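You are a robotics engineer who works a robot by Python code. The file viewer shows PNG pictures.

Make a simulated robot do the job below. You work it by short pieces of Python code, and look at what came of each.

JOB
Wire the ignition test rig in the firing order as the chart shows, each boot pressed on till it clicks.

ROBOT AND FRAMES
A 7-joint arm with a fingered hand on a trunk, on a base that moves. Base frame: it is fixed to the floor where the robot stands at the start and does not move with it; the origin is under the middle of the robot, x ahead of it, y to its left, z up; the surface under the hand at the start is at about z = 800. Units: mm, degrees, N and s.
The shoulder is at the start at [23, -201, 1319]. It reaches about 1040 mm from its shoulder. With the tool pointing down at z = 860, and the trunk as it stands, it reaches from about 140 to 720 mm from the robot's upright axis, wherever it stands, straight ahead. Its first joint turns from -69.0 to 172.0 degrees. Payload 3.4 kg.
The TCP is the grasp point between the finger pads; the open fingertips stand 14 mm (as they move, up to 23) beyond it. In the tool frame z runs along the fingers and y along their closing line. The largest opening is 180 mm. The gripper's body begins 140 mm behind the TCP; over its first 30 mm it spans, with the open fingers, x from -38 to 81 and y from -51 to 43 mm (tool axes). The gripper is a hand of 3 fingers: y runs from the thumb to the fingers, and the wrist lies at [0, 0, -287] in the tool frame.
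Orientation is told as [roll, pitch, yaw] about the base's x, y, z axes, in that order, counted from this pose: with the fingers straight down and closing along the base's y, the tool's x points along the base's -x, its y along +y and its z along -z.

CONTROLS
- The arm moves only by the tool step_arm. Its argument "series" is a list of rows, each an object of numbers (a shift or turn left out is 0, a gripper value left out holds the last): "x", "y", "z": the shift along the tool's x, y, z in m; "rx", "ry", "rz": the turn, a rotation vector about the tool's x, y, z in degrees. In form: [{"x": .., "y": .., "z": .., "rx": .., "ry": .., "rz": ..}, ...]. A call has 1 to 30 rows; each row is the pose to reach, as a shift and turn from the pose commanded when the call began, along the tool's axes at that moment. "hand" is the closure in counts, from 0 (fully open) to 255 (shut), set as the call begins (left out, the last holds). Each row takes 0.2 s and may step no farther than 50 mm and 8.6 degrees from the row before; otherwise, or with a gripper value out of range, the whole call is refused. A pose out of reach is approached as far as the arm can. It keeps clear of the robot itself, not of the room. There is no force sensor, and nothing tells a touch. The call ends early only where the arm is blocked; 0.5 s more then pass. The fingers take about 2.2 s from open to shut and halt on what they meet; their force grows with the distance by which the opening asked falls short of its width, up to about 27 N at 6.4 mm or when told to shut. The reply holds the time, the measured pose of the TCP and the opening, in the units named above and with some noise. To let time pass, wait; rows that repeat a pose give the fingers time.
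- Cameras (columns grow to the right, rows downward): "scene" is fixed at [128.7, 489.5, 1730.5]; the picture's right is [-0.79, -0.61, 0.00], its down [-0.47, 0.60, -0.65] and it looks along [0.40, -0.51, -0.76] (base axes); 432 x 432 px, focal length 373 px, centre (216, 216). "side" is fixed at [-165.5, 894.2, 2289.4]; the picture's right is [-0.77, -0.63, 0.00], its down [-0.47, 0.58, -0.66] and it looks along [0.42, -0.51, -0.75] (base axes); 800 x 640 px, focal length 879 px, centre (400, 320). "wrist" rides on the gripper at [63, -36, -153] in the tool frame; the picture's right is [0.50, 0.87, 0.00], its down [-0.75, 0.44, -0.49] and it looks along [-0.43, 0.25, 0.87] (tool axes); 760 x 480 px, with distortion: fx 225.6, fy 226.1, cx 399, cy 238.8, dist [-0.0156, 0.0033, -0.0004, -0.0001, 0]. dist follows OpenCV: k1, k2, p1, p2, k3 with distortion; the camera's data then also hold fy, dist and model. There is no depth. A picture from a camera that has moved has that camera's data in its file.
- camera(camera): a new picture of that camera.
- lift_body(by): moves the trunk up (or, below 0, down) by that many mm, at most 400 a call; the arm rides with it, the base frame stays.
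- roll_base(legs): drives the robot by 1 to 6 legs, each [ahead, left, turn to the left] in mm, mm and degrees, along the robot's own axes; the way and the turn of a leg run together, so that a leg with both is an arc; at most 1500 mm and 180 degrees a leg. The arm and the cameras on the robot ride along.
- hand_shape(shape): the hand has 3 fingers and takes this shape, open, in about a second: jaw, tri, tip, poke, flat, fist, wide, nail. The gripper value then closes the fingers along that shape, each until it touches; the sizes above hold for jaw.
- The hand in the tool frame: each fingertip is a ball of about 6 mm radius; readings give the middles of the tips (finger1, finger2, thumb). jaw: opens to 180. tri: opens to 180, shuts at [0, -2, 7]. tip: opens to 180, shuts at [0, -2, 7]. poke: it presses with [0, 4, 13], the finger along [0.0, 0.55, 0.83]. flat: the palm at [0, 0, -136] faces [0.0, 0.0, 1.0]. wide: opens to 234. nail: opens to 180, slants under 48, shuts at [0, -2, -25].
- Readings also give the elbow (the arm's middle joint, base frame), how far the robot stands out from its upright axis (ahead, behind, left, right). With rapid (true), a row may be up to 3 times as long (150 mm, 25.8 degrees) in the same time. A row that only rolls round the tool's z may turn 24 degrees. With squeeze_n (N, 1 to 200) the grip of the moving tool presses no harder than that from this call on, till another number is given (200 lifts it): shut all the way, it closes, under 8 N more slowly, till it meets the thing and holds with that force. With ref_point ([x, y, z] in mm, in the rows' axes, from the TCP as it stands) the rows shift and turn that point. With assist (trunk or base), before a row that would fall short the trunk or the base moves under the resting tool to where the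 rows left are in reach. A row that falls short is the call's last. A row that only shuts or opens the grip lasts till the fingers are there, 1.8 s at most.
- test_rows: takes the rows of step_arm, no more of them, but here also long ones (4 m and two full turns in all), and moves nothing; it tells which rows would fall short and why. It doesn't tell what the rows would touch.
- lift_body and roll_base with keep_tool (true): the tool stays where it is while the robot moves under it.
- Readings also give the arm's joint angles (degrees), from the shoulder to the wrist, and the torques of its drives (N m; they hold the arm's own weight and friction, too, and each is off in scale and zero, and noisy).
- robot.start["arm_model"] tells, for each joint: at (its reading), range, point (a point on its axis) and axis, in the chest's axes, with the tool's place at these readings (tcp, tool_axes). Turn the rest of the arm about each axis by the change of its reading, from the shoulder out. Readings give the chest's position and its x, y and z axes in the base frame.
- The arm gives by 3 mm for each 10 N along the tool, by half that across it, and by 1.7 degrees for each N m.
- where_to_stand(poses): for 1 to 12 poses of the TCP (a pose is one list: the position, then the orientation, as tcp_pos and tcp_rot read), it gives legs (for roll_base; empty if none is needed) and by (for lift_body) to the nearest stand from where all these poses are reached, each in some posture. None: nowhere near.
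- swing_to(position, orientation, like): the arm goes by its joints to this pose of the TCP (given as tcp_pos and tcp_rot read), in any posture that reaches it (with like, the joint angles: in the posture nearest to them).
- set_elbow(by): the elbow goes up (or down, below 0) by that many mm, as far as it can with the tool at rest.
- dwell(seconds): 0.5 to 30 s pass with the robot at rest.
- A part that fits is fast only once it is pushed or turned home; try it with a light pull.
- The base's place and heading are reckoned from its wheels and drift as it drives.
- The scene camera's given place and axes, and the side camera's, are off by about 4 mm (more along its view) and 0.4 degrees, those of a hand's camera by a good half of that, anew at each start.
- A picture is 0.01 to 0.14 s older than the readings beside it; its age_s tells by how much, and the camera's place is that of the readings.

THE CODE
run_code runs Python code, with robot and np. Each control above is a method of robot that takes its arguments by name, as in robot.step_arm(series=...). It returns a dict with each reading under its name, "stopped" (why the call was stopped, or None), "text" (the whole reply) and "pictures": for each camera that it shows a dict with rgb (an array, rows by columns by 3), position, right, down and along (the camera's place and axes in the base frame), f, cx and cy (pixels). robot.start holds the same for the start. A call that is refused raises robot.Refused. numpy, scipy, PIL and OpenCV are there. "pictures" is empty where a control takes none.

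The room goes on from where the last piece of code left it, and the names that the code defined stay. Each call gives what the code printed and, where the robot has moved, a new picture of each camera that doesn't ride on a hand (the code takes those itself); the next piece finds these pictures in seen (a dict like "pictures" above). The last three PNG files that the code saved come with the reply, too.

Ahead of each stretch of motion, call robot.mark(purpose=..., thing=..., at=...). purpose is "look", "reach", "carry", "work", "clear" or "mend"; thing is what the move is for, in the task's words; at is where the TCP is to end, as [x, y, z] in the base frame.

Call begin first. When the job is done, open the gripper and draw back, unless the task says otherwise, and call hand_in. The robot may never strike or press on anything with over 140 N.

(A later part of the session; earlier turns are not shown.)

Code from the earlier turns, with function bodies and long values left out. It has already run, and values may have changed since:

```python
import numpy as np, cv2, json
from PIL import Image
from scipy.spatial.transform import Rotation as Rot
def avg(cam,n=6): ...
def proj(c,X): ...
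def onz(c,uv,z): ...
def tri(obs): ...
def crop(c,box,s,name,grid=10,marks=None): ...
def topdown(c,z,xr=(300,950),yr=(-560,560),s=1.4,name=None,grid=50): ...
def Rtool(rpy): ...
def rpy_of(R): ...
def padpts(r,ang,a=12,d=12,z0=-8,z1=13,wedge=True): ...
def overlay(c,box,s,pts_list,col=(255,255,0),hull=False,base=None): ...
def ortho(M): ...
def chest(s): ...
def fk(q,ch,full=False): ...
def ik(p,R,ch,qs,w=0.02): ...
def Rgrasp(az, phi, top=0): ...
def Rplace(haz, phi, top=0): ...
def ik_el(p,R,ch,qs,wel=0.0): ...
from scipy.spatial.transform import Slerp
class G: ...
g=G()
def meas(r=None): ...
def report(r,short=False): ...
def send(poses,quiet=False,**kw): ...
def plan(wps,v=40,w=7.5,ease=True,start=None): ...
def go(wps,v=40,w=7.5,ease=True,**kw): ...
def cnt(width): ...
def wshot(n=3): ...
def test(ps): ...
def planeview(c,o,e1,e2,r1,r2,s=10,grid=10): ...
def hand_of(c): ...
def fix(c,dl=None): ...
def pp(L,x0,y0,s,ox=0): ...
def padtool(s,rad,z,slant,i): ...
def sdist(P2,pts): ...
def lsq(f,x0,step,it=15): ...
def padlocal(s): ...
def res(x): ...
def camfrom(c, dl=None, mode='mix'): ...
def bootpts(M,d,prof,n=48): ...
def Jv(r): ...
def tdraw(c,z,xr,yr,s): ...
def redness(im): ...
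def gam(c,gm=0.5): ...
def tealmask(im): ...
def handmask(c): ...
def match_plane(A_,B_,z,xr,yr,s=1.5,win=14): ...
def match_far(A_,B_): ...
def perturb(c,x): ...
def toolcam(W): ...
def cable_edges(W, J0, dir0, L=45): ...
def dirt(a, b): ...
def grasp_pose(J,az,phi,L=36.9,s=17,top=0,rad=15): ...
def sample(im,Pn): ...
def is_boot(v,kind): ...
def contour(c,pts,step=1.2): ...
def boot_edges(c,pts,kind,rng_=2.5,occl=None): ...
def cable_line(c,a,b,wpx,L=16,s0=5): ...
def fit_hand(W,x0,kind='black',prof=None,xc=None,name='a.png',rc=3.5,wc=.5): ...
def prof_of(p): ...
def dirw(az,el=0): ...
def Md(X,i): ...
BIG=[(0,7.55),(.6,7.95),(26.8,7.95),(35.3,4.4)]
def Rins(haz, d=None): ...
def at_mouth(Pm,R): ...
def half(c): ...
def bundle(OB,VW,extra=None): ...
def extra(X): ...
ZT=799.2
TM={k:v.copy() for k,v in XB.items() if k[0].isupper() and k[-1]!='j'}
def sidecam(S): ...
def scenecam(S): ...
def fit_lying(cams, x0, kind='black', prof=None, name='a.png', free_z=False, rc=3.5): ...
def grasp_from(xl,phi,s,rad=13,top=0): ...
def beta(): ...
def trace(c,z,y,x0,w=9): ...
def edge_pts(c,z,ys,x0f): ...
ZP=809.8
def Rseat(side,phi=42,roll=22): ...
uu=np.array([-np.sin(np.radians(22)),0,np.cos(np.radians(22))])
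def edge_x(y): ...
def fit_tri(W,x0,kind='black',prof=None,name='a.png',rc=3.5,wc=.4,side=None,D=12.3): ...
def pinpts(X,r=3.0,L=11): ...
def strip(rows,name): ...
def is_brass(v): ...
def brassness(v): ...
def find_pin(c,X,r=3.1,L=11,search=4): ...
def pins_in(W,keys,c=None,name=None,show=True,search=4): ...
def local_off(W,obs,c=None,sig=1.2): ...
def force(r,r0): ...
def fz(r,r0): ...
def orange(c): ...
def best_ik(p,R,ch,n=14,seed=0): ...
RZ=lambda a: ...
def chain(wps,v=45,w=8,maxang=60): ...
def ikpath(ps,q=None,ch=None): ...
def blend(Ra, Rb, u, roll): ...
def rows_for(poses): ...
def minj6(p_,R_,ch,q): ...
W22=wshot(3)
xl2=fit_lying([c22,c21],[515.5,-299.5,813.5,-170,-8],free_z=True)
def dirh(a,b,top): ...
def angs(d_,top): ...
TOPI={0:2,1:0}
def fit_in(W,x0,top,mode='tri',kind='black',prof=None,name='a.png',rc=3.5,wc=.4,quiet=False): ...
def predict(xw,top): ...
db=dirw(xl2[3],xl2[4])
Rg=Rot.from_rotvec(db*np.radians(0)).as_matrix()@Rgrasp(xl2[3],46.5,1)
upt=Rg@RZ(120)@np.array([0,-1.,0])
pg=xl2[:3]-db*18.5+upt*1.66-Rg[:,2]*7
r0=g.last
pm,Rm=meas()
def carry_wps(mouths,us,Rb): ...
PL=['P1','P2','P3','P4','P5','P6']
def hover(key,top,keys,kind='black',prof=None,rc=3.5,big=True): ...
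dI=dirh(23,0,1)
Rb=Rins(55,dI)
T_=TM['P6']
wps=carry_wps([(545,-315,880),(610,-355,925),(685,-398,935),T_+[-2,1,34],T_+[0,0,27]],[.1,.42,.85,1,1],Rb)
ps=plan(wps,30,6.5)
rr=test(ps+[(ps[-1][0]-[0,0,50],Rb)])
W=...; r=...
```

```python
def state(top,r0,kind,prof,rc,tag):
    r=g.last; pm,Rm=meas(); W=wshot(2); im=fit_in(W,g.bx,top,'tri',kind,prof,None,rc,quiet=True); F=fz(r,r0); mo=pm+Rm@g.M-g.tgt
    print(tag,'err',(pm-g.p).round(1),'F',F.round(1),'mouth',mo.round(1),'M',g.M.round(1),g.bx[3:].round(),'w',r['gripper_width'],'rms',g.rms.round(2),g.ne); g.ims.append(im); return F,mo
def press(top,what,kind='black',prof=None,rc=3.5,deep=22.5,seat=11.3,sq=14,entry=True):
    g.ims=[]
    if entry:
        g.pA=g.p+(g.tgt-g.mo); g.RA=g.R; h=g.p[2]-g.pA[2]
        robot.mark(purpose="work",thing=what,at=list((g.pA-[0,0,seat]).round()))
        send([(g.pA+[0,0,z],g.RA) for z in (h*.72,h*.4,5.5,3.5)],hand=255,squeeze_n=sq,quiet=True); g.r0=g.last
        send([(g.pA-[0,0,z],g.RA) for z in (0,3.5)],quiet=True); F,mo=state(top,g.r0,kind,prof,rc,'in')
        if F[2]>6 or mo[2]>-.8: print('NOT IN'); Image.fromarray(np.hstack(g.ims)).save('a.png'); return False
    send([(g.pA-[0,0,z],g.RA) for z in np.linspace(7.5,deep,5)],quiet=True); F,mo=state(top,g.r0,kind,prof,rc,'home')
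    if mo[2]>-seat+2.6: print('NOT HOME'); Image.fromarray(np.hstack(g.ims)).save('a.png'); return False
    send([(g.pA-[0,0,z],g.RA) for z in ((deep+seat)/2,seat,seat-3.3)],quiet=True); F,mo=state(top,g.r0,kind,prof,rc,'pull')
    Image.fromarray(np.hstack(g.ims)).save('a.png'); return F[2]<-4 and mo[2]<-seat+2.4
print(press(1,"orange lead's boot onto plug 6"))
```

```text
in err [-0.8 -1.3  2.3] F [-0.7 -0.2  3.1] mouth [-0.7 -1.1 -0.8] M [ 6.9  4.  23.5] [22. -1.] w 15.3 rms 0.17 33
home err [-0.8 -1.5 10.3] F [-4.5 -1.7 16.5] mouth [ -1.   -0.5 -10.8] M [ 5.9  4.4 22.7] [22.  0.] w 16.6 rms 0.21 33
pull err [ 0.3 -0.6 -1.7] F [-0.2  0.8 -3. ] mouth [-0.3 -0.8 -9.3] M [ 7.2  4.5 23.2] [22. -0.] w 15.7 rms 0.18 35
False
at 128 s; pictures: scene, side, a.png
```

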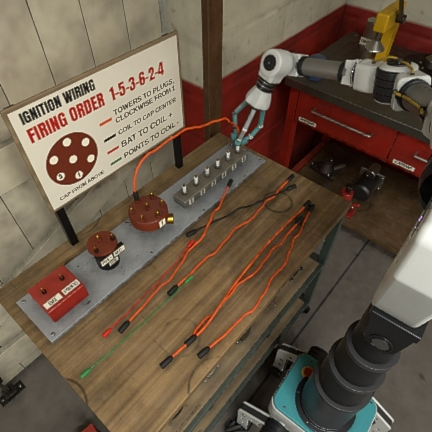

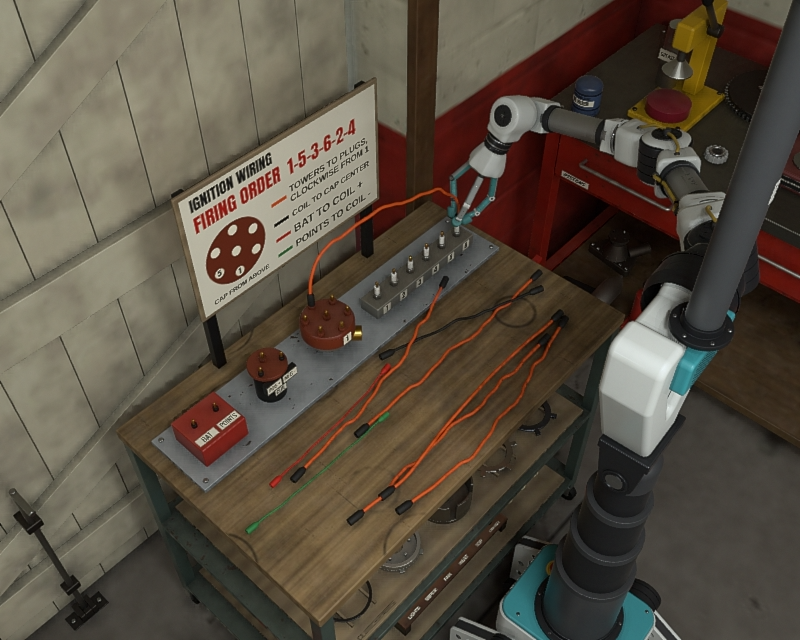

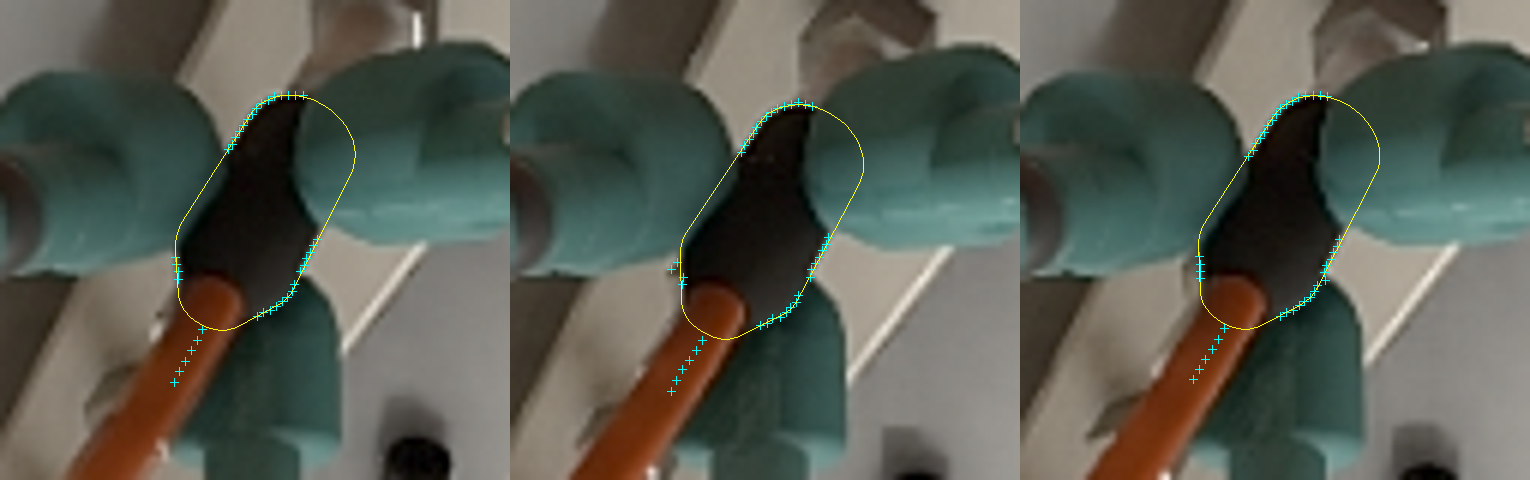

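```python
g.ims=[]; send([(g.pA-[0,0,5.5],g.RA)],quiet=True); F,mo=state(1,g.r0,'black',None,3.5,'pull')
```

```text
pull err [ 0.5 -0.5 -2.5] F [ -0.1   0.6 -10.6] mouth [-0.2 -0.9 -9. ] M [ 8.   4.8 24.4] [21. -1.] w 15.0 rms 0.2 35
at 129 s; pictures: scene, side
```

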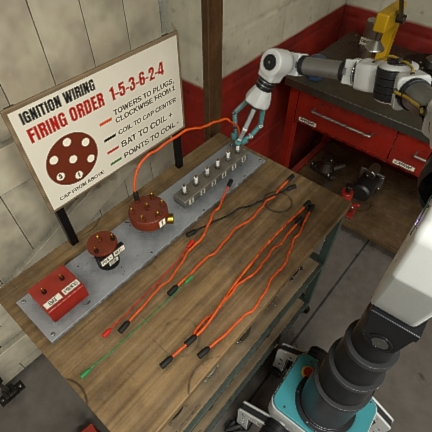

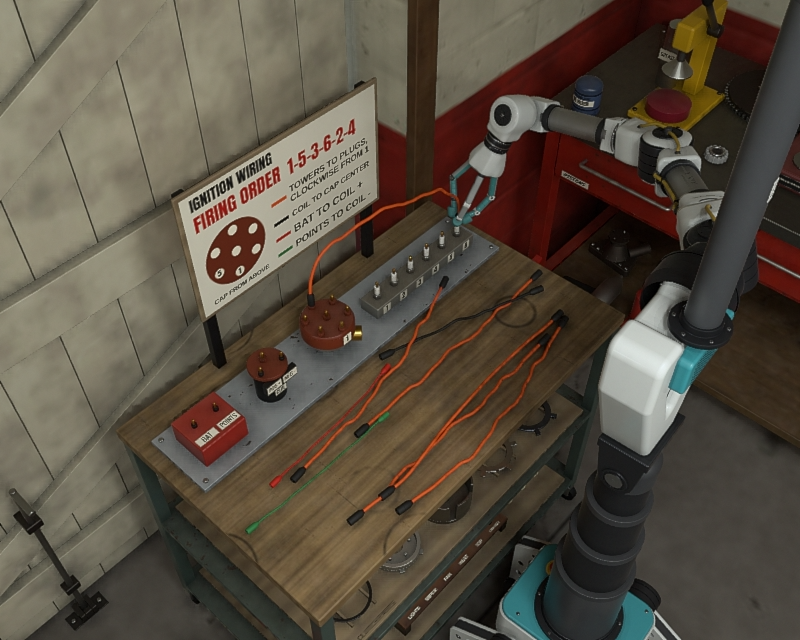

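```python
g.done+=['P6']
W=wshot(3); S=avg('side',4); cs=sidecam(S); cw=camfrom(W); ch_=camfrom(g.W)
a_=topdown(cw,818,(600,780),(-400,-180),3.2,None,grid=20); b_=topdown(cs,818,(600,780),(-400,-180),3.2,None,grid=20); Image.fromarray(np.hstack([a_,b_])).save('t.png')
ZT_=ZT
def fit_on(cams,x0,z,**kw):
    global ZT
    ZT=z
    try: return fit_lying(cams,x0,**kw)
    finally: ZT=ZT_
m0=onz(ch_,(428,241),818); print(m0)
xa=fit_on([cw,ch_,cs],[m0[0],m0[1],818,-68,0],ZP)
Image.fromarray(W['rgb']).resize((1140,720),Image.BICUBIC).save('w.png')
```

```text
[ 671.59734675 -301.08783368  818.        ]
mouth [ 670.7 -298.3  818.1] az,el [-71.7  -0.5] tail [ 659.6 -264.8  818.4] [43, 40, 24]
at 129 s; pictures: t.png, a.png, w.png
```

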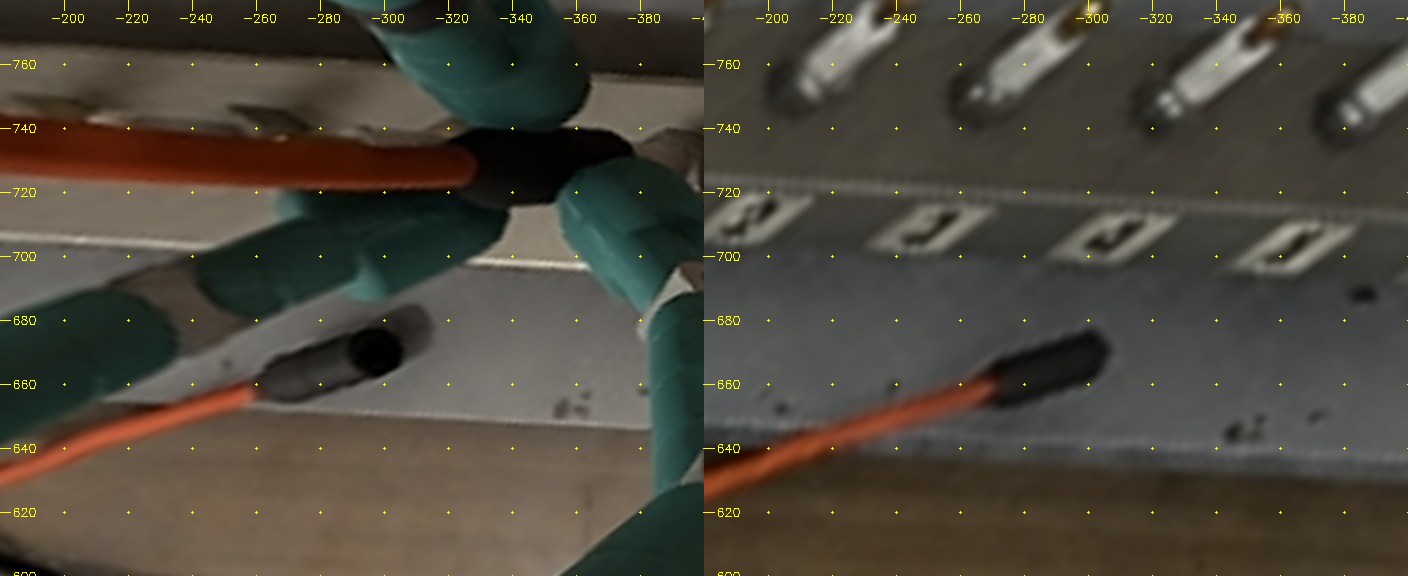

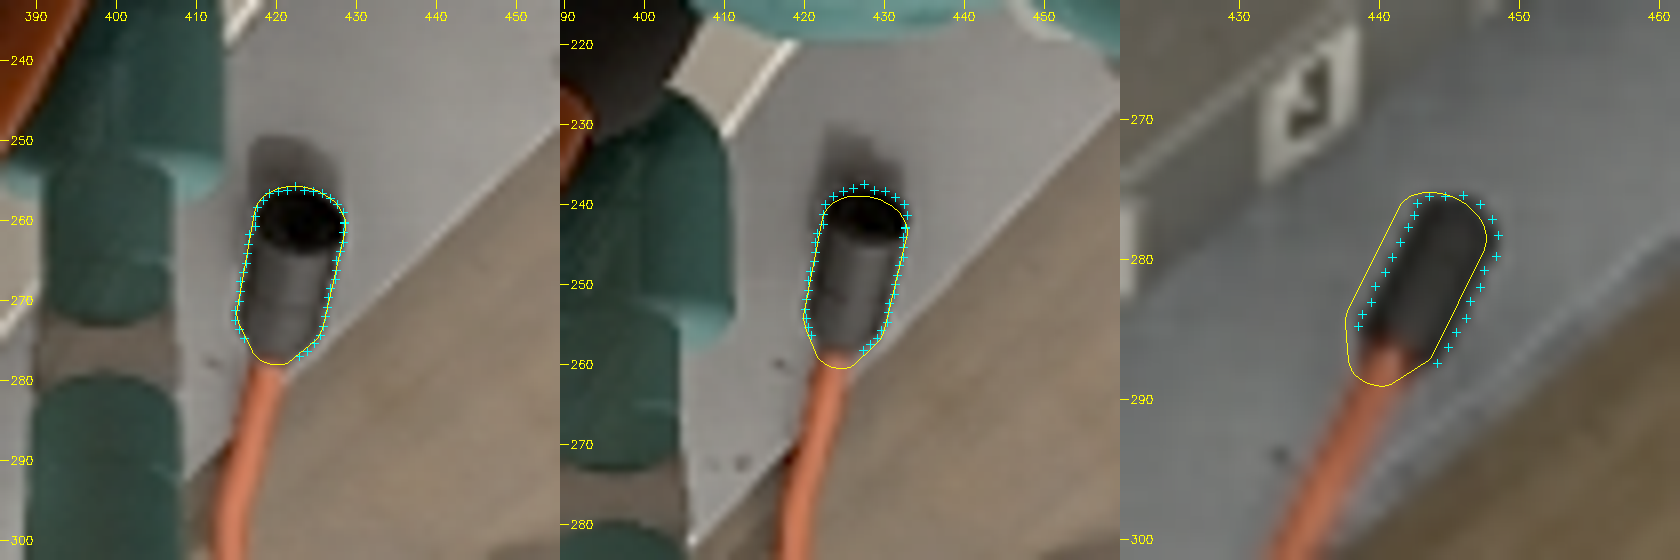

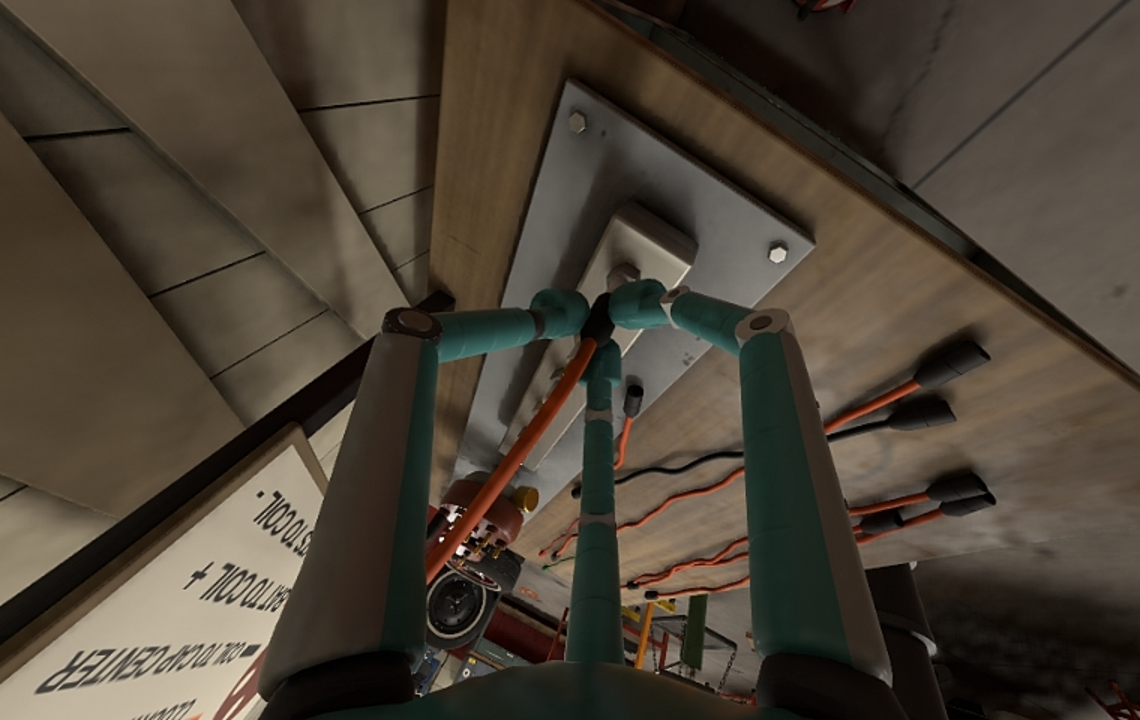

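```python
def edge_meas(W,ys,show=True):
    c=camfrom(W); im=c['rgb'].astype(np.float32); out=[]
    for y in ys:
        t=np.arange(-9,9,.25); P=np.c_[edge_x(y)+t,np.full_like(t,y),np.full_like(t,ZP)]; q=proj(c,P)
        if q.min()<2 or q[:,0].max()>757 or q[:,1].max()>477: continue
        v=sample(im,q); br=(v[:,0]-v[:,2])/(v.sum(1)+10); gr=br[:-6]-br[6:]; k=np.argmax(gr)
        l,rr_=br[:max(k-6,1)].mean(),br[min(k+12,len(br)-1):].mean()
        if 8<k<len(gr)-8 and .05<l<.25 and -.035<rr_<.045 and (v[:,1]-v[:,0]).max()<8 and br.max()<.27: out.append((y,t[k+3]))
    out=np.array(out).reshape(-1,2)
    if show: print('edge',len(out),np.round(np.percentile(out[:,1],[25,50,75]),1) if len(out) else None)
    return np.median(out[:,1]) if len(out)>2 else None
edge_meas(g.W,np.arange(-450,-200,6)); edge_meas(W22,np.arange(-450,-200,6))
def leave(extra=None,up=24,back=45,rise=55,op=36):
    # waypoints that take the open fingers off a seated boot, away from the side where its cable leaves
    R_=g.RA; h=R_[:,2]*[1,1,0]; h/=np.linalg.norm(h); p_=g.pA-[0,0,10]
    return [(p_+[0,0,up]-h*7,R_),(p_+[0,0,rise]-h*back,R_)]
def release(what,op=36):
    p_=g.pA-[0,0,10]; robot.mark(purpose="clear",thing=what,at=list(leave()[-1][0].round()))
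    send([(p_,g.RA),(p_,g.RA)],hand=cnt(op),squeeze_n=8,quiet=True)
xy,Rg=grasp_from(xa,40,19,top=1); ph=np.r_[xy,ZP+19.5]+[0,0,42]-dirw(xa[3])*6
lw=leave(); Sf=Slerp([0,1],Rot.from_matrix([g.RA,Rg]))
wps=lw+[((668,-405,965),Sf(.25).as_matrix()),((650,-330,935),Sf(.7).as_matrix()),(ph+[-1,-4,18],Sf(.97).as_matrix()),(ph,Rg)]
ps=plan(wps,35,8,start=(g.pA-[0,0,10],g.RA)); print(len(ps),lw[-1][0]); rr=test(ps+[(ph-[0,0,46],Rg)])
if 'every row' in rr['text']:
    release("orange lead's boot on plug 6")
    send(ps[:4],quiet=True); robot.mark(purpose="reach",thing="a boot of the next orange lead",at=list((ph-[0,0,42]).round()))
    send(ps[4:7],quiet=True) if False else None
    r=send(ps[4:],hand=cnt(24))
    W=wshot(3); Image.fromarray(W['rgb']).resize((1140,720),Image.BICUBIC).save('w.png')
    xa2=fit_on([camfrom(W),cw],xa,ZP); eo=edge_meas(W,np.arange(-400,-150,5))
```

```text
edge 25 [1.2 1.2 1.5]
edge 23 [-1.  -0.8 -0.8]
16 [ 700.24096679 -451.58133464  958.2966843 ]
every row is in reach
fingertips at the last pose, as now bent (base frame): [[666.0, -287.0, 833.0], [653.0, -279.0, 820.0], [670.0, -272.0, 820.0]]
t 134.3 pos [ 662.8 -272.6  872.3] err [0.3 0.8 1. ] rot [-0.2  0.  -0.1] w 23.1 stop None
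  q [80.5, 22.7, -109.2, 75.2, -132.2, 98.9, 12.5] tau [27.39, -0.33, 8.12, 1.75, 0.24, 0.07, 0.17] elbow [433.1, -320.7, 1246.0] tips [[15.4, 10.0, 6.2], [-16.5, 7.9, 7.7], [0.3, -17.5, 6.4]] chest [57.1, -3.9, 1319.8]
mouth [ 670.8 -300.7  820.3] az,el [-72.3  -1.7] tail [ 660.  -267.   821.4] [31, 42]
edge 10 [0.2 0.5 0.5]
at 134 s; pictures: scene, side, w.png, a.png
```

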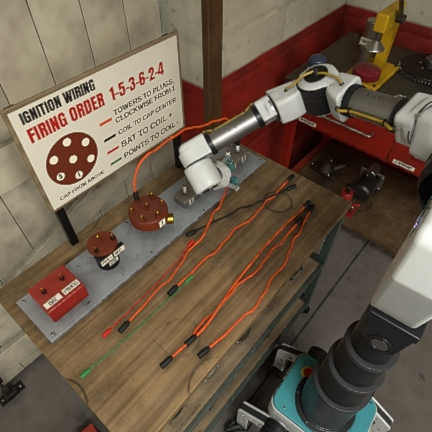

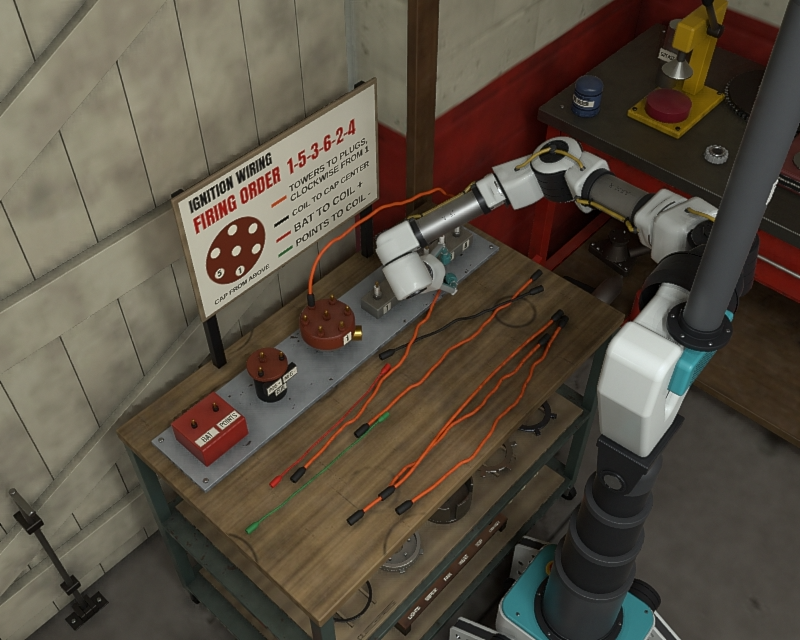

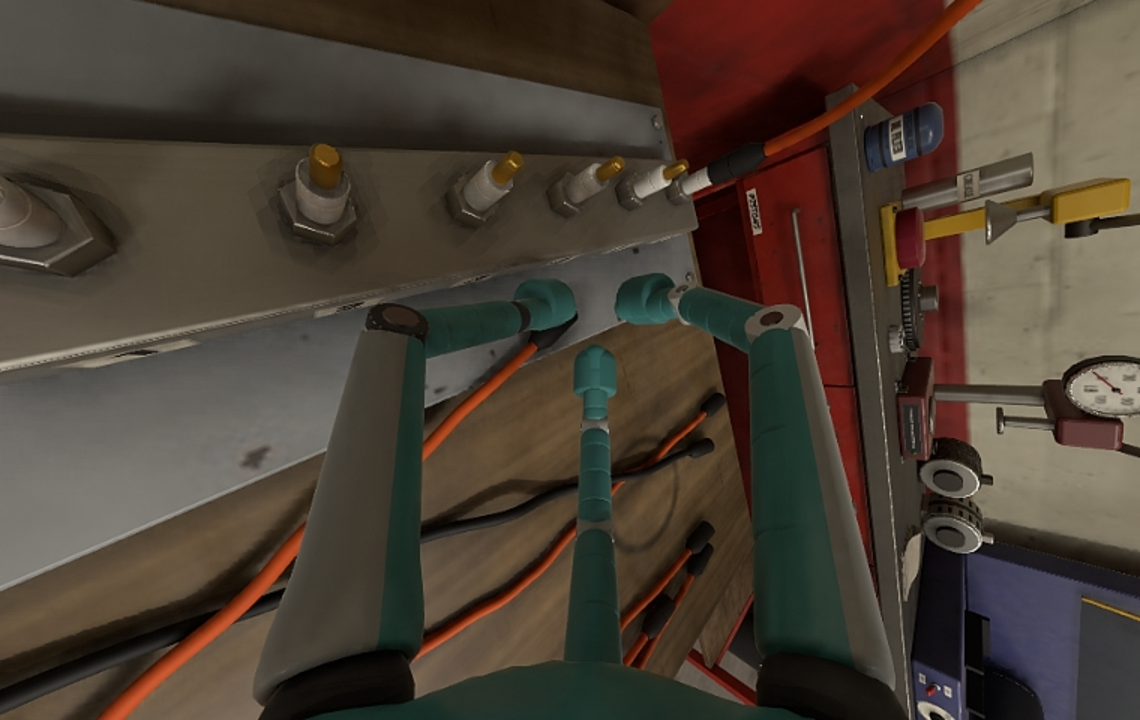

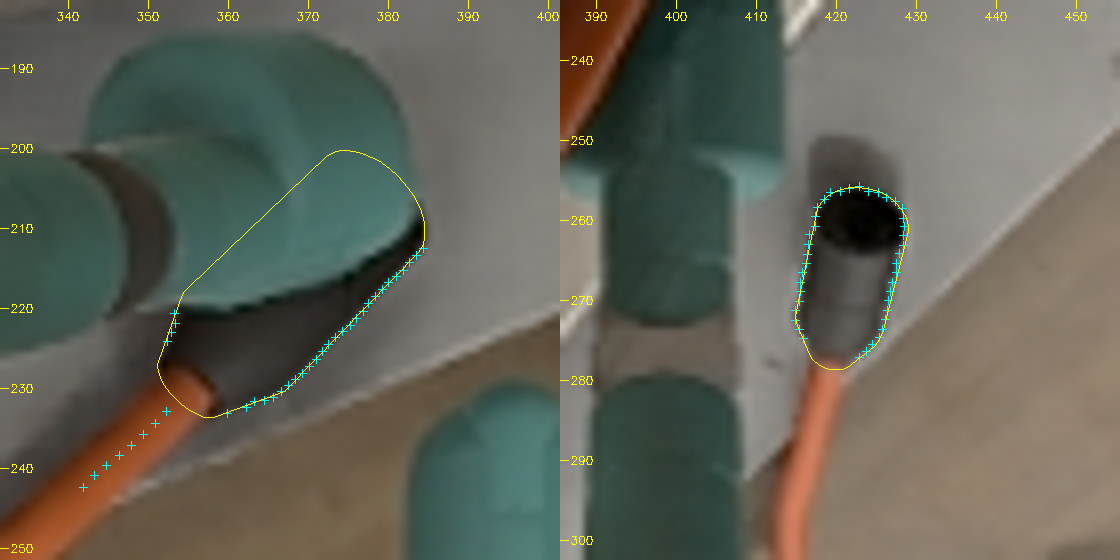

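```python
def pinch(xl,zs,top,what,phi=40,s=19,kind='black',prof=None,rc=3.5,w=10,touch=19.5,mark=True):
    xy,Rg=grasp_from(xl,phi,s,top=top); pg=np.r_[xy,zs+touch]; Sf=Slerp([0,1],Rot.from_matrix([g.R,Rg])); d0=g.p-pg
    if mark: robot.mark(purpose="reach",thing=what,at=list(pg.round()))
    ps=[(pg+d0*[a*a,a*a,a],Sf(1-a*a).as_matrix()) for a in (.78,.48,.22,.08,0)]
    r0=g.last; send(ps,quiet=True); F1=fz(g.last,r0); e1=meas()[0]-g.p; r1=g.last
    send([(pg-[0,0,z],Rg) for z in (.5,1,1.5,2,2.3,2.5)],hand=cnt(w),squeeze_n=3,quiet=True)
    pm,Rm=meas(); print('down err',e1.round(1),'then',(pm-g.p).round(1),'F',fz(g.last,r1).round(1),'w',g.last['gripper_width'],'tips z',[round(float((pm+Rm@np.array(t))[2]-zs),1) for t in g.last['fingertips']])
    W=wshot(2); g.top=top; return fit_in(W,predict(xl,top),top,'pinch',kind,prof,'a.png',rc)
xa3=fit_on([camfrom(W)],xa2,ZP+.7,name=None)
xa3=np.r_[(xa2[:2]+xa3[:2])/2,ZP+8.5,xa3[3],0]
im=pinch(xa3,ZP+.5,1,"a boot of the next orange lead",mark=False)
```

```text
mouth [ 670.3 -302.   818.5] az,el [-72.1   0.1] tail [ 659.4 -268.4  818.5] [28]
down err [-0.1  0.   0.8] then [-0.5 -0.4  1.6] F [ 0.8 -0.6  1.5] w 13.7 tips z [21.7, 9.7, 9.5]
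mouth [ 5.38  3.18 21.53] pitch,yaw [41.5 -2.7] n 18 6 rms 0.12 s [ 9.5 20.3 17.9] dist [12.4 11.1 11.1] under [-0. -5.]
at 137 s; pictures: scene, side, a.png
```

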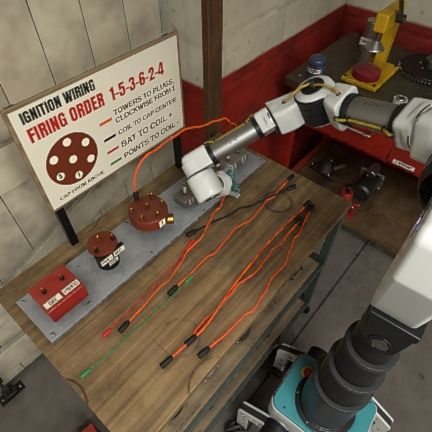

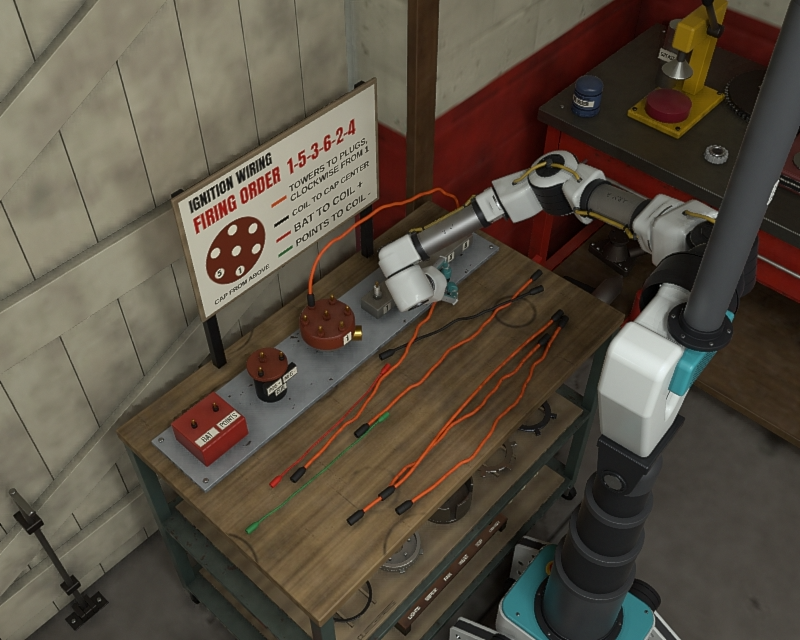

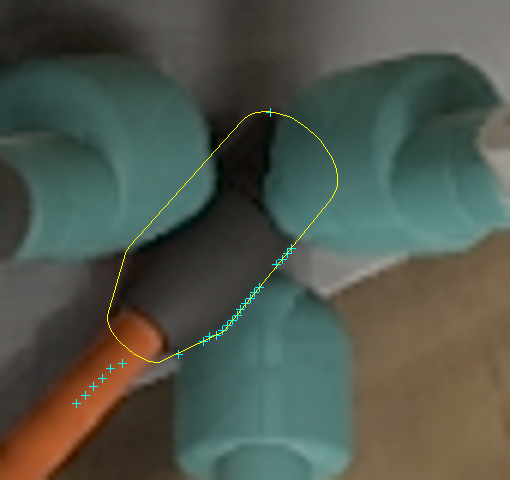

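```python
def Rseat(side,phi=41,roll=22,top=0):
    az=87 if side>0 else -93
    return Rot.from_rotvec(dirw(87)*np.radians(-roll)).as_matrix()@Rgrasp(az,phi,top)
def seat_pose(y,side,top,eo,rb=8,s=19,phi=41):
    Rs=Rseat(side,phi,22,top); Pa=np.array([edge_x(y)+.5+eo,y,ZP+rb+.5]); return Pa-Rs@(g.M-g.d*s),Rs
def seat(pr,Rs,top,kind='black',prof=None,rc=3.5,w=15.5,depth=11.5,lift=True):
    send([(pr+uu*.5,Rs)],quiet=True); r0=g.last
    send([(pr-uu*z*depth/11.5,Rs) for z in (4,6,8,10,11.5)],hand=cnt(w),quiet=True); F=fz(g.last,r0)
    W=wshot(2); x0=g.bx.copy(); x0[:3]+=Rs.T@uu*6; x0[3]=min(x0[3],38); print('seated F',F.round(1),'err',(meas()[0]-g.p).round(1),'w',g.last['gripper_width']); im=fit_in(W,x0,top,'tri',kind,prof,None,rc)
    if g.be.mean()<8 or not lift: Image.fromarray(im).save('a.png'); return False
    send([(pr-uu*(depth-z),Rs) for z in (.5,1,1.5,2.5,7,15,24)],hand=255,squeeze_n=8,quiet=True); print('w',g.last['gripper_width'])
    W=wshot(2); im2=fit_in(W,g.bx+[0,0,1,-7,0],top,'tri',kind,prof,None,rc); Image.fromarray(np.hstack([im,im2])).save('a.png'); return g.be.mean()>10
robot.mark(purpose="carry",thing="the orange lead's boot, by way of the plate's edge to plug 2",at=[737,-190,903])
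pr,Rs=seat_pose(-278,-1,1,.5); Sf=Slerp([0,1],Rot.from_matrix([g.R,Rs]))
ps=plan([(g.p+[0,0,9],g.R),((g.p+pr)/2+[0,0,12],Sf(.55).as_matrix()),(pr+uu*4,Rs)],12,6.5); print(len(ps)); 
send(ps,quiet=True); W=wshot(2); im=fit_in(W,g.bx,1,'pinch'); pm,Rm=meas(); ax=pm+Rm@(g.M-g.d*19); print('axis pt',ax.round(1),'edge',edge_x(ax[1]),'dir',(Rm@g.d).round(2),g.last['gripper_width']); edge_meas(W,np.arange(-400,-150,5))
```

```text
8
mouth [ 4.34  2.92 22.84] pitch,yaw [39.2 -0.6] n 24 6 rms 0.14 s [10.7 18.7 19.8] dist [13.5 11.8 11.9] under [ 1. -6.]
axis pt [ 647.7 -277.5  821.4] edge 647.6336973811559 dir [-0.03 -1.   -0.02] 13.4
edge 9 [1.  1.  1.2]
at 139 s; pictures: scene, side, a.png
```

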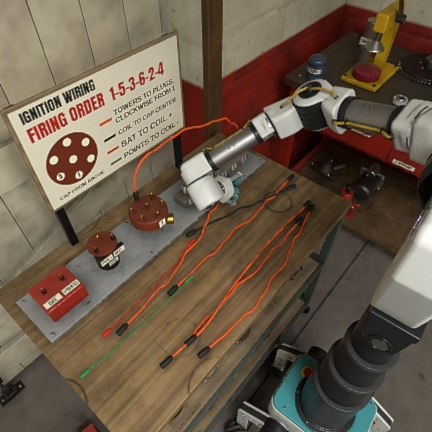

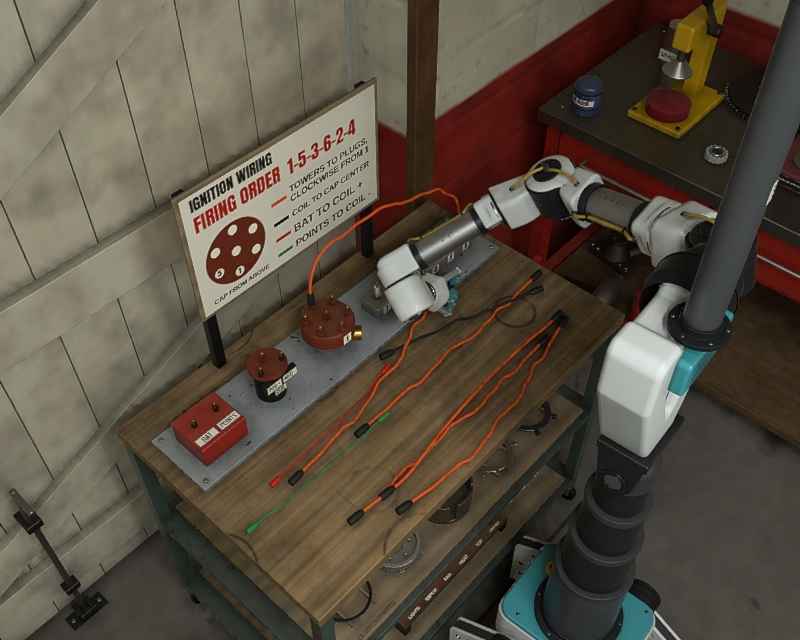

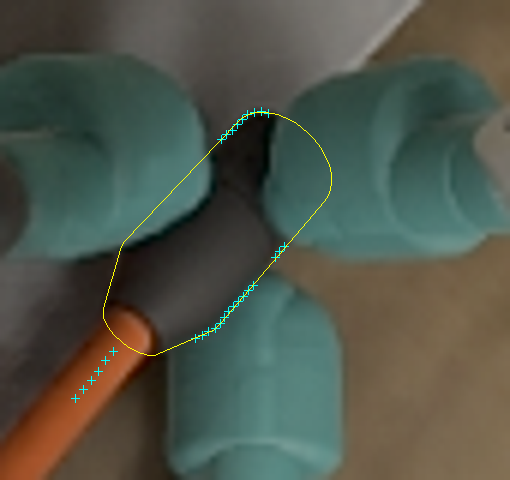

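```python
print(seat(pr+[.3,0,0],Rs,1))
```

```text
seated F [ 0.   2.6 12.3] err [-1.3  4.1  6.3] w 16.5
mouth [ 9.3   5.56 22.62] pitch,yaw [35.2 -3.4] n 29 6 rms 0.22 s [10.  23.1 21.9] dist [12.9 13.9 14.5] under [32. 18.]
w 13.1
mouth [ 8.07  5.77 22.76] pitch,yaw [28.7 -2.9] n 30 6 rms 0.17 s [11.3 20.8 20.8] dist [11.6 11.2 11.2] under [37. 20.]
True
at 145 s; pictures: scene, side, a.png
```

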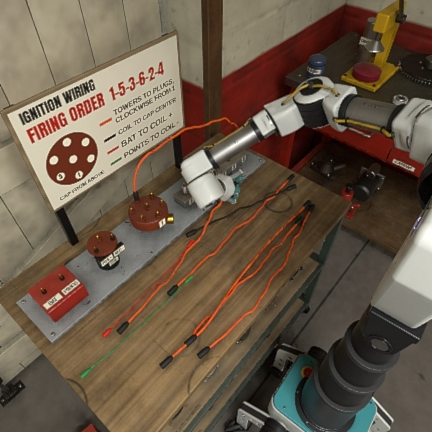

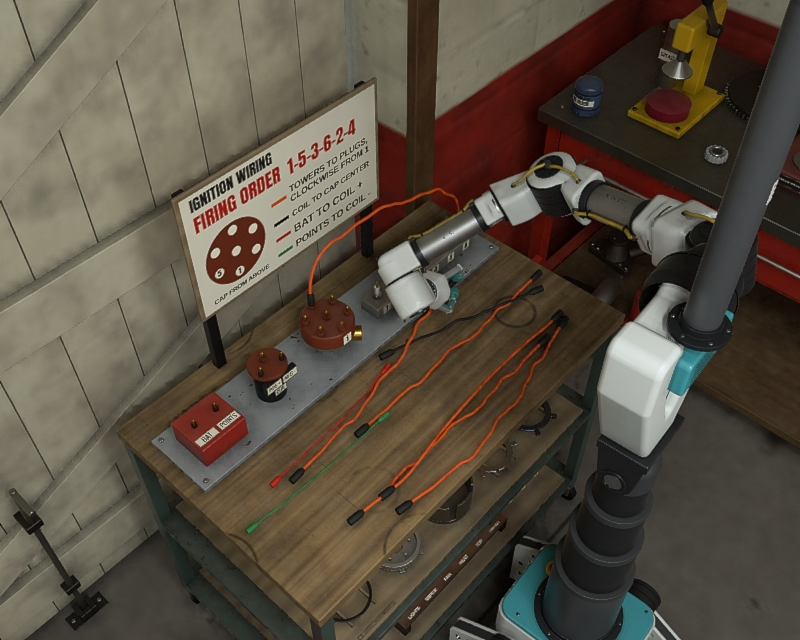

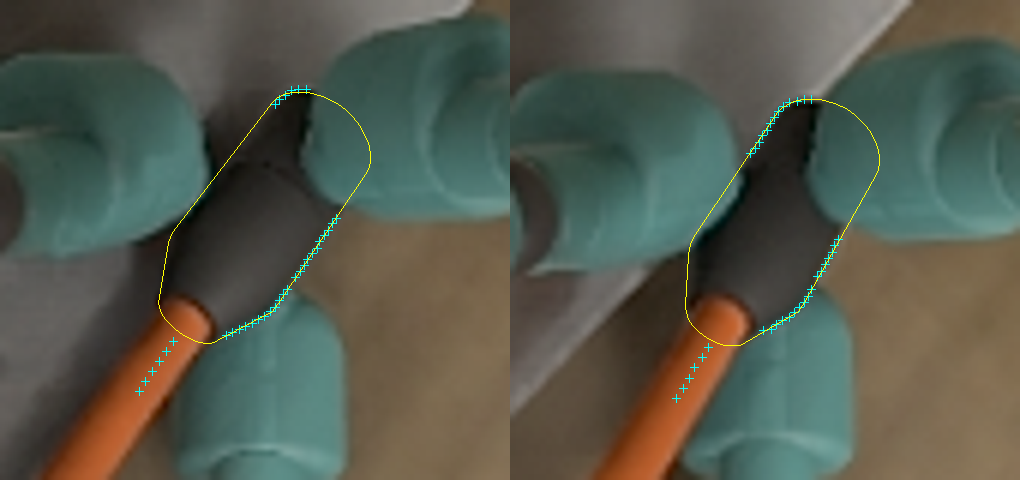

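```python
dI=dirh(24,-2,1); Rb=Rins(70,dI); T_=TM['P2']+[1,0,0]
wps=carry_wps([(645,-290,875),(665,-260,920),(712,-212,932),T_+[-2,-1,33],T_+[0,0,27]],[.12,.48,.88,1,1],Rb)
ps=plan(wps,30,6.5); print(len(ps)); rr=test(ps+[(ps[-1][0]-[0,0,50],Rb)])
if 'every row' in rr['text']:
    r=send(ps,hand=255,squeeze_n=11); W=hover('P2',1,PL)
```

```text
14
every row is in reach
fingertips at the last pose, as now bent (base frame): [[735.0, -200.0, 880.0], [732.0, -179.0, 887.0], [751.0, -187.0, 886.0]]
t 150.8 pos [ 738.4 -190.8  941.6] err [-0.9 -0.2  1.7] rot [-0.3 -0.2 -0. ] w 12.0 stop None
  q [71.3, 41.7, -75.2, 60.9, -83.9, 70.2, 8.5] tau [27.34, 3.89, 9.43, 3.42, 1.52, -0.32, 0.05] elbow [367.4, -435.5, 1227.8] tips [[11.5, 4.7, 5.9], [-10.0, 7.4, 8.3], [-0.3, -9.2, 6.7]] chest [57.4, -5.8, 1320.0]
mouth [ 8.    1.31 27.3 ] pitch,yaw [ 16.9 -12.4] n 33 6 rms 0.26 s [18.9 24.4 21.7] dist [11.1 11.3 11.5] under [70. -4.]
  P3 [-1.04 -0.79] 0.87 0.09;  P4 [-0.89 -2.09] 0.92 0.8;
off [ 1.22 -0.32  0.97] mouth-target [ 4.45  2.14 23.51] axis [ 0.218  0.03  -0.975]
at 152 s; pictures: scene, side, a.png
```

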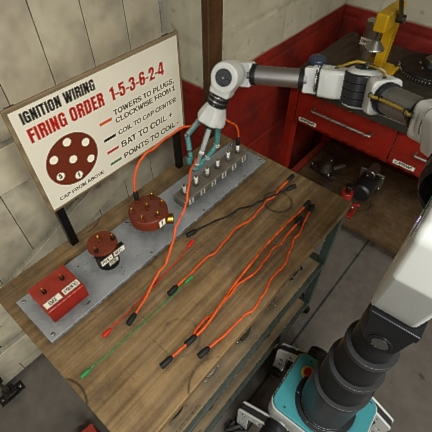

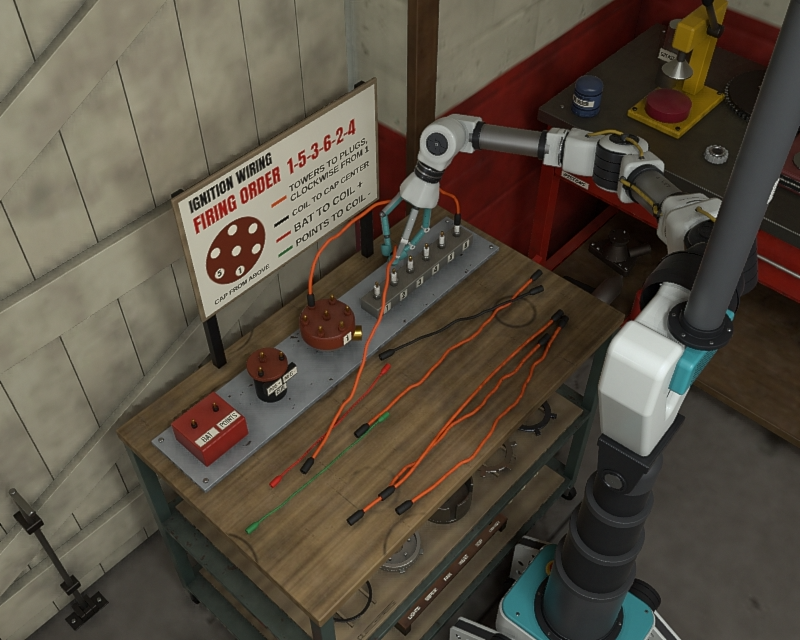

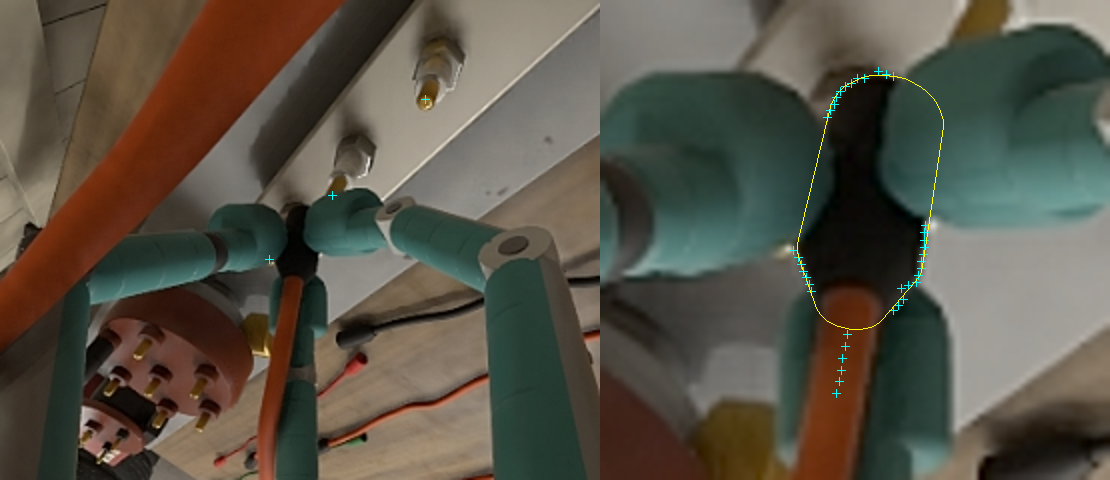

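```python
W=wshot(6); im=fit_in(W,[7.5,2,24.5,19,-11],1,'tri',name=None)
box=(370,180,430,250); a_=crop(gam(W,.45),box,11,None); b_=overlay(toolcam(W),box,11,[bootpts(g.M,g.d,BIG)],hull=True,base=a_.copy()); Image.fromarray(np.hstack([a_,b_])).save('a.png')
```

```text
mouth [ 8.17  1.17 28.45] pitch,yaw [ 15.9 -12.5] n 31 6 rms 0.31 s [20.2 25.4 22.7] dist [11.1 11.3 11.6] under [73. -6.]
at 156 s; pictures: a.png
```

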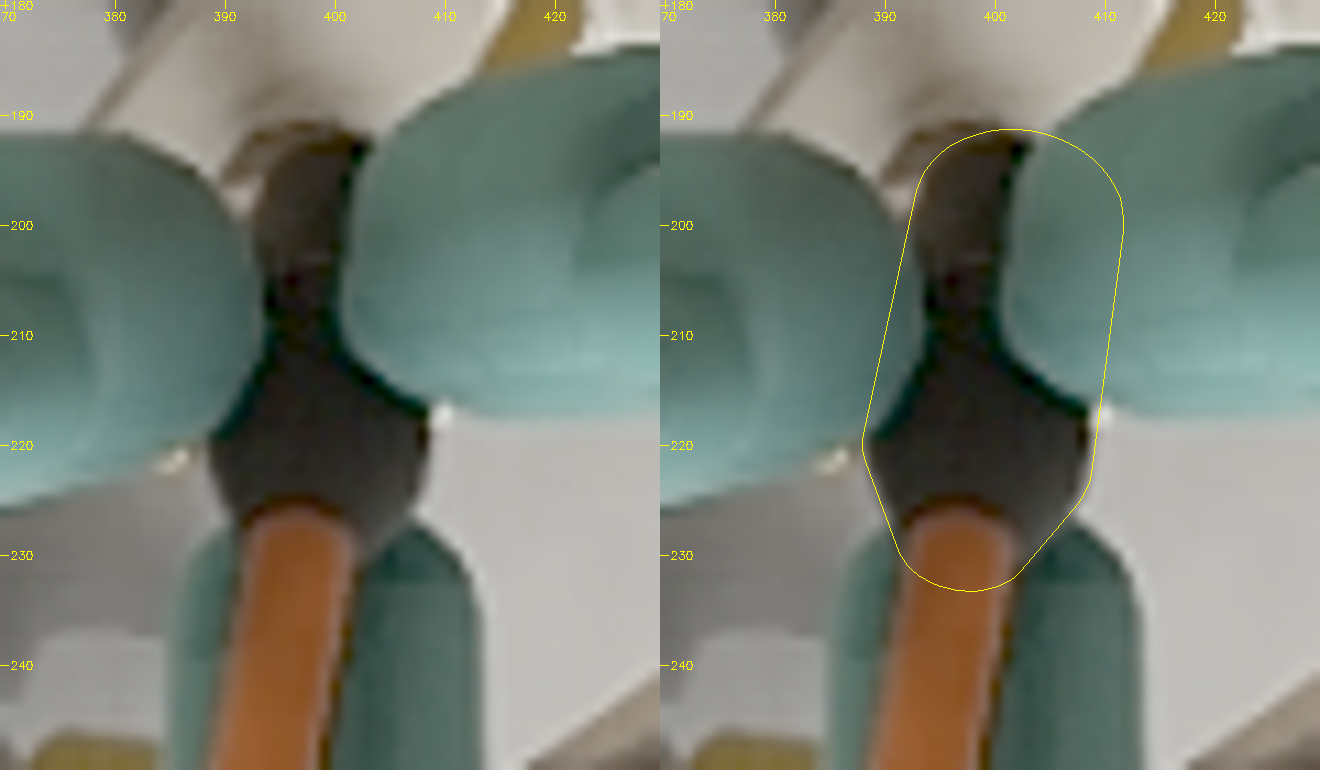

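```python
def right_up(top,what,h=9,kind='black',prof=None,rc=3.5,fix=None,sq=13):
    v=g.R@g.d; ax=np.cross(v,[0,0,-1.]); an=np.arcsin(np.linalg.norm(ax)); Rn=Rot.from_rotvec(ax/np.linalg.norm(ax)*an).as_matrix()@g.R
    e=(meas()[0]-g.p)/2; robot.mark(purpose="work",thing=what,at=list((at_mouth(g.tgt-[0,0,11],Rn)[0]).round()))
    mo=g.p+g.R@g.M; Sf=Slerp([0,1],Rot.from_matrix([g.R,Rn])); n=max(3,int(np.degrees(an)/5)+2); T=g.tgt-e+[0,0,h]
    send([at_mouth(mo+(T-mo)*np.array([min(1,u*1.4),min(1,u*1.4),u]),Sf(min(1,u*1.2)).as_matrix()) for u in np.arange(1,n+1)/n],hand=255,squeeze_n=sq,quiet=True)
    W=wshot(2); im=fit_in(W,g.bx,top,'tri',kind,prof,'b.png',rc); pm,Rm=meas(); g.mo=(pm+g.p)/2+Rm@g.M; g.W2=W; print('mouth-target',(g.mo-g.tgt).round(2),'axis',(Rm@g.d).round(3))
    return np.degrees(np.arccos(-(Rm@g.d)[2]))
def press(top,what,kind='black',prof=None,rc=3.5,deep=22.5,seat=11.3,sq=14,entry=True,pull=4.6):
    g.ims=[]
    if entry:
        g.pA=g.p+(g.tgt-g.mo); g.RA=g.R; h=g.p[2]-g.pA[2]
        robot.mark(purpose="work",thing=what,at=list((g.pA-[0,0,seat]).round()))
        send([(g.pA+[0,0,z],g.RA) for z in ((h*.72,h*.4,5.5,3.5) if h>14 else (h*.4+2.5,3.5))],hand=255,squeeze_n=sq,quiet=True); g.r0=g.last
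        send([(g.pA-[0,0,z],g.RA) for z in (0,4)],quiet=True); F,mo=state(top,g.r0,kind,prof,rc,'in')
        if F[2]>6.5 or mo[2]>.3: print('NOT IN'); Image.fromarray(np.hstack(g.ims)).save('a.png'); return False
    send([(g.pA-[0,0,z],g.RA) for z in np.linspace(8,deep,5)],quiet=True); F,mo=state(top,g.r0,kind,prof,rc,'home')
    if mo[2]>-seat+2.6: print('NOT HOME'); Image.fromarray(np.hstack(g.ims)).save('a.png'); return False
    n0=-(g.p[2]-g.pA[2])-(meas()[0]-g.p)[2]+1
    send([(g.pA-[0,0,z],g.RA) for z in ((deep+n0)/2,n0-1.5,n0-1.5-pull)],quiet=True); F,mo=state(top,g.r0,kind,prof,rc,'pull')
    Image.fromarray(np.hstack(g.ims)).save('a.png'); return F[2]<-4 and mo[2]<-seat+2.8
g.M=np.array([7.9,1.4,27.4]); g.bx=np.r_[g.M,16.3,-12.5]; g.d=dirh(16.3,-12.5,1)
t=right_up(1,"orange lead's boot onto plug 2")
if t<6 and np.linalg.norm((g.mo-g.tgt)[:2])<4: print(press(1,"orange lead's boot onto plug 2"))
```

```text
mouth [ 5.02  2.2  29.66] pitch,yaw [10.3 -7.4] n 25 6 rms 0.25 s [21.  24.8 23.3] dist [10.9 11.5 11.9] under [60. -5.]
mouth-target [-1.69  4.04  7.96] axis [-0.037  0.128 -0.991]
at 158 s; pictures: scene, side, b.png
```

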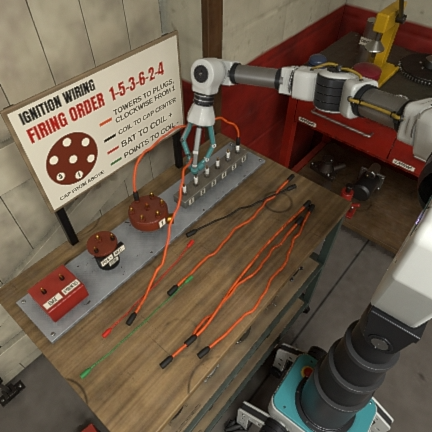

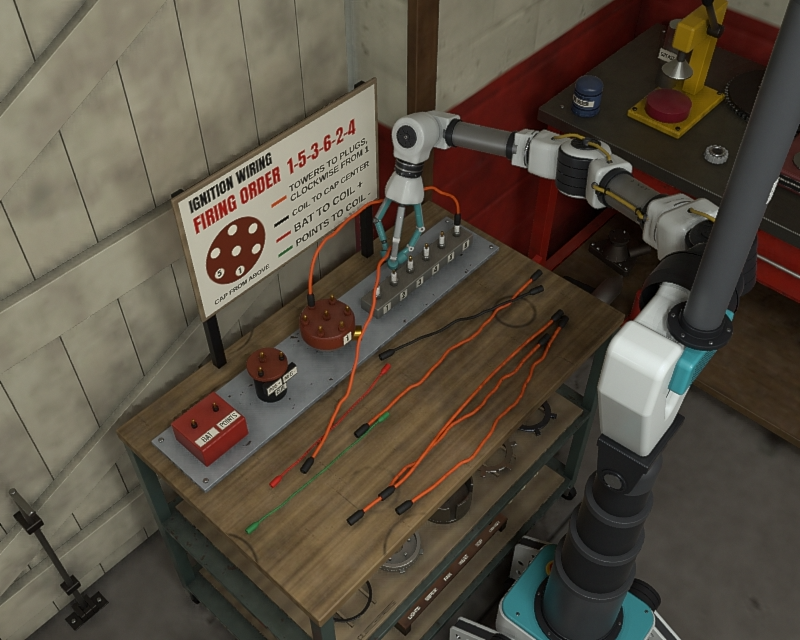

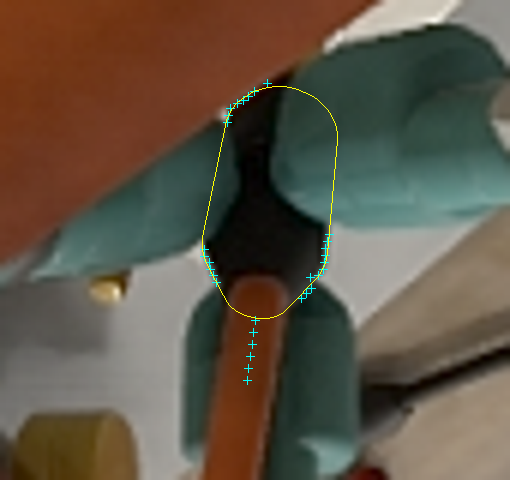

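```python
Wb=g.W2; box=(370,180,430,250); a_=crop(gam(Wb,.45),box,11,None); b_=overlay(toolcam(Wb),box,11,[bootpts(g.M,g.d,BIG)],hull=True,base=a_.copy()); b_=overlay(toolcam(Wb),box,11,[bootpts(np.array([7.9,1.4,27.4]),dirh(16.3,-12.5,1),BIG)],hull=True,base=b_,col=(0,255,0)); Image.fromarray(np.hstack([a_,b_])).save('a.png')
print(g.last['fingertips'],g.last['gripper_width']); Image.fromarray(Wb['rgb']).save('w.png')
```

```text
[[11.0, 4.0, 6.8], [-9.5, 9.5, 7.7], [-0.3, -9.2, 6.7]] 12.5
at 158 s; pictures: a.png, w.png
```

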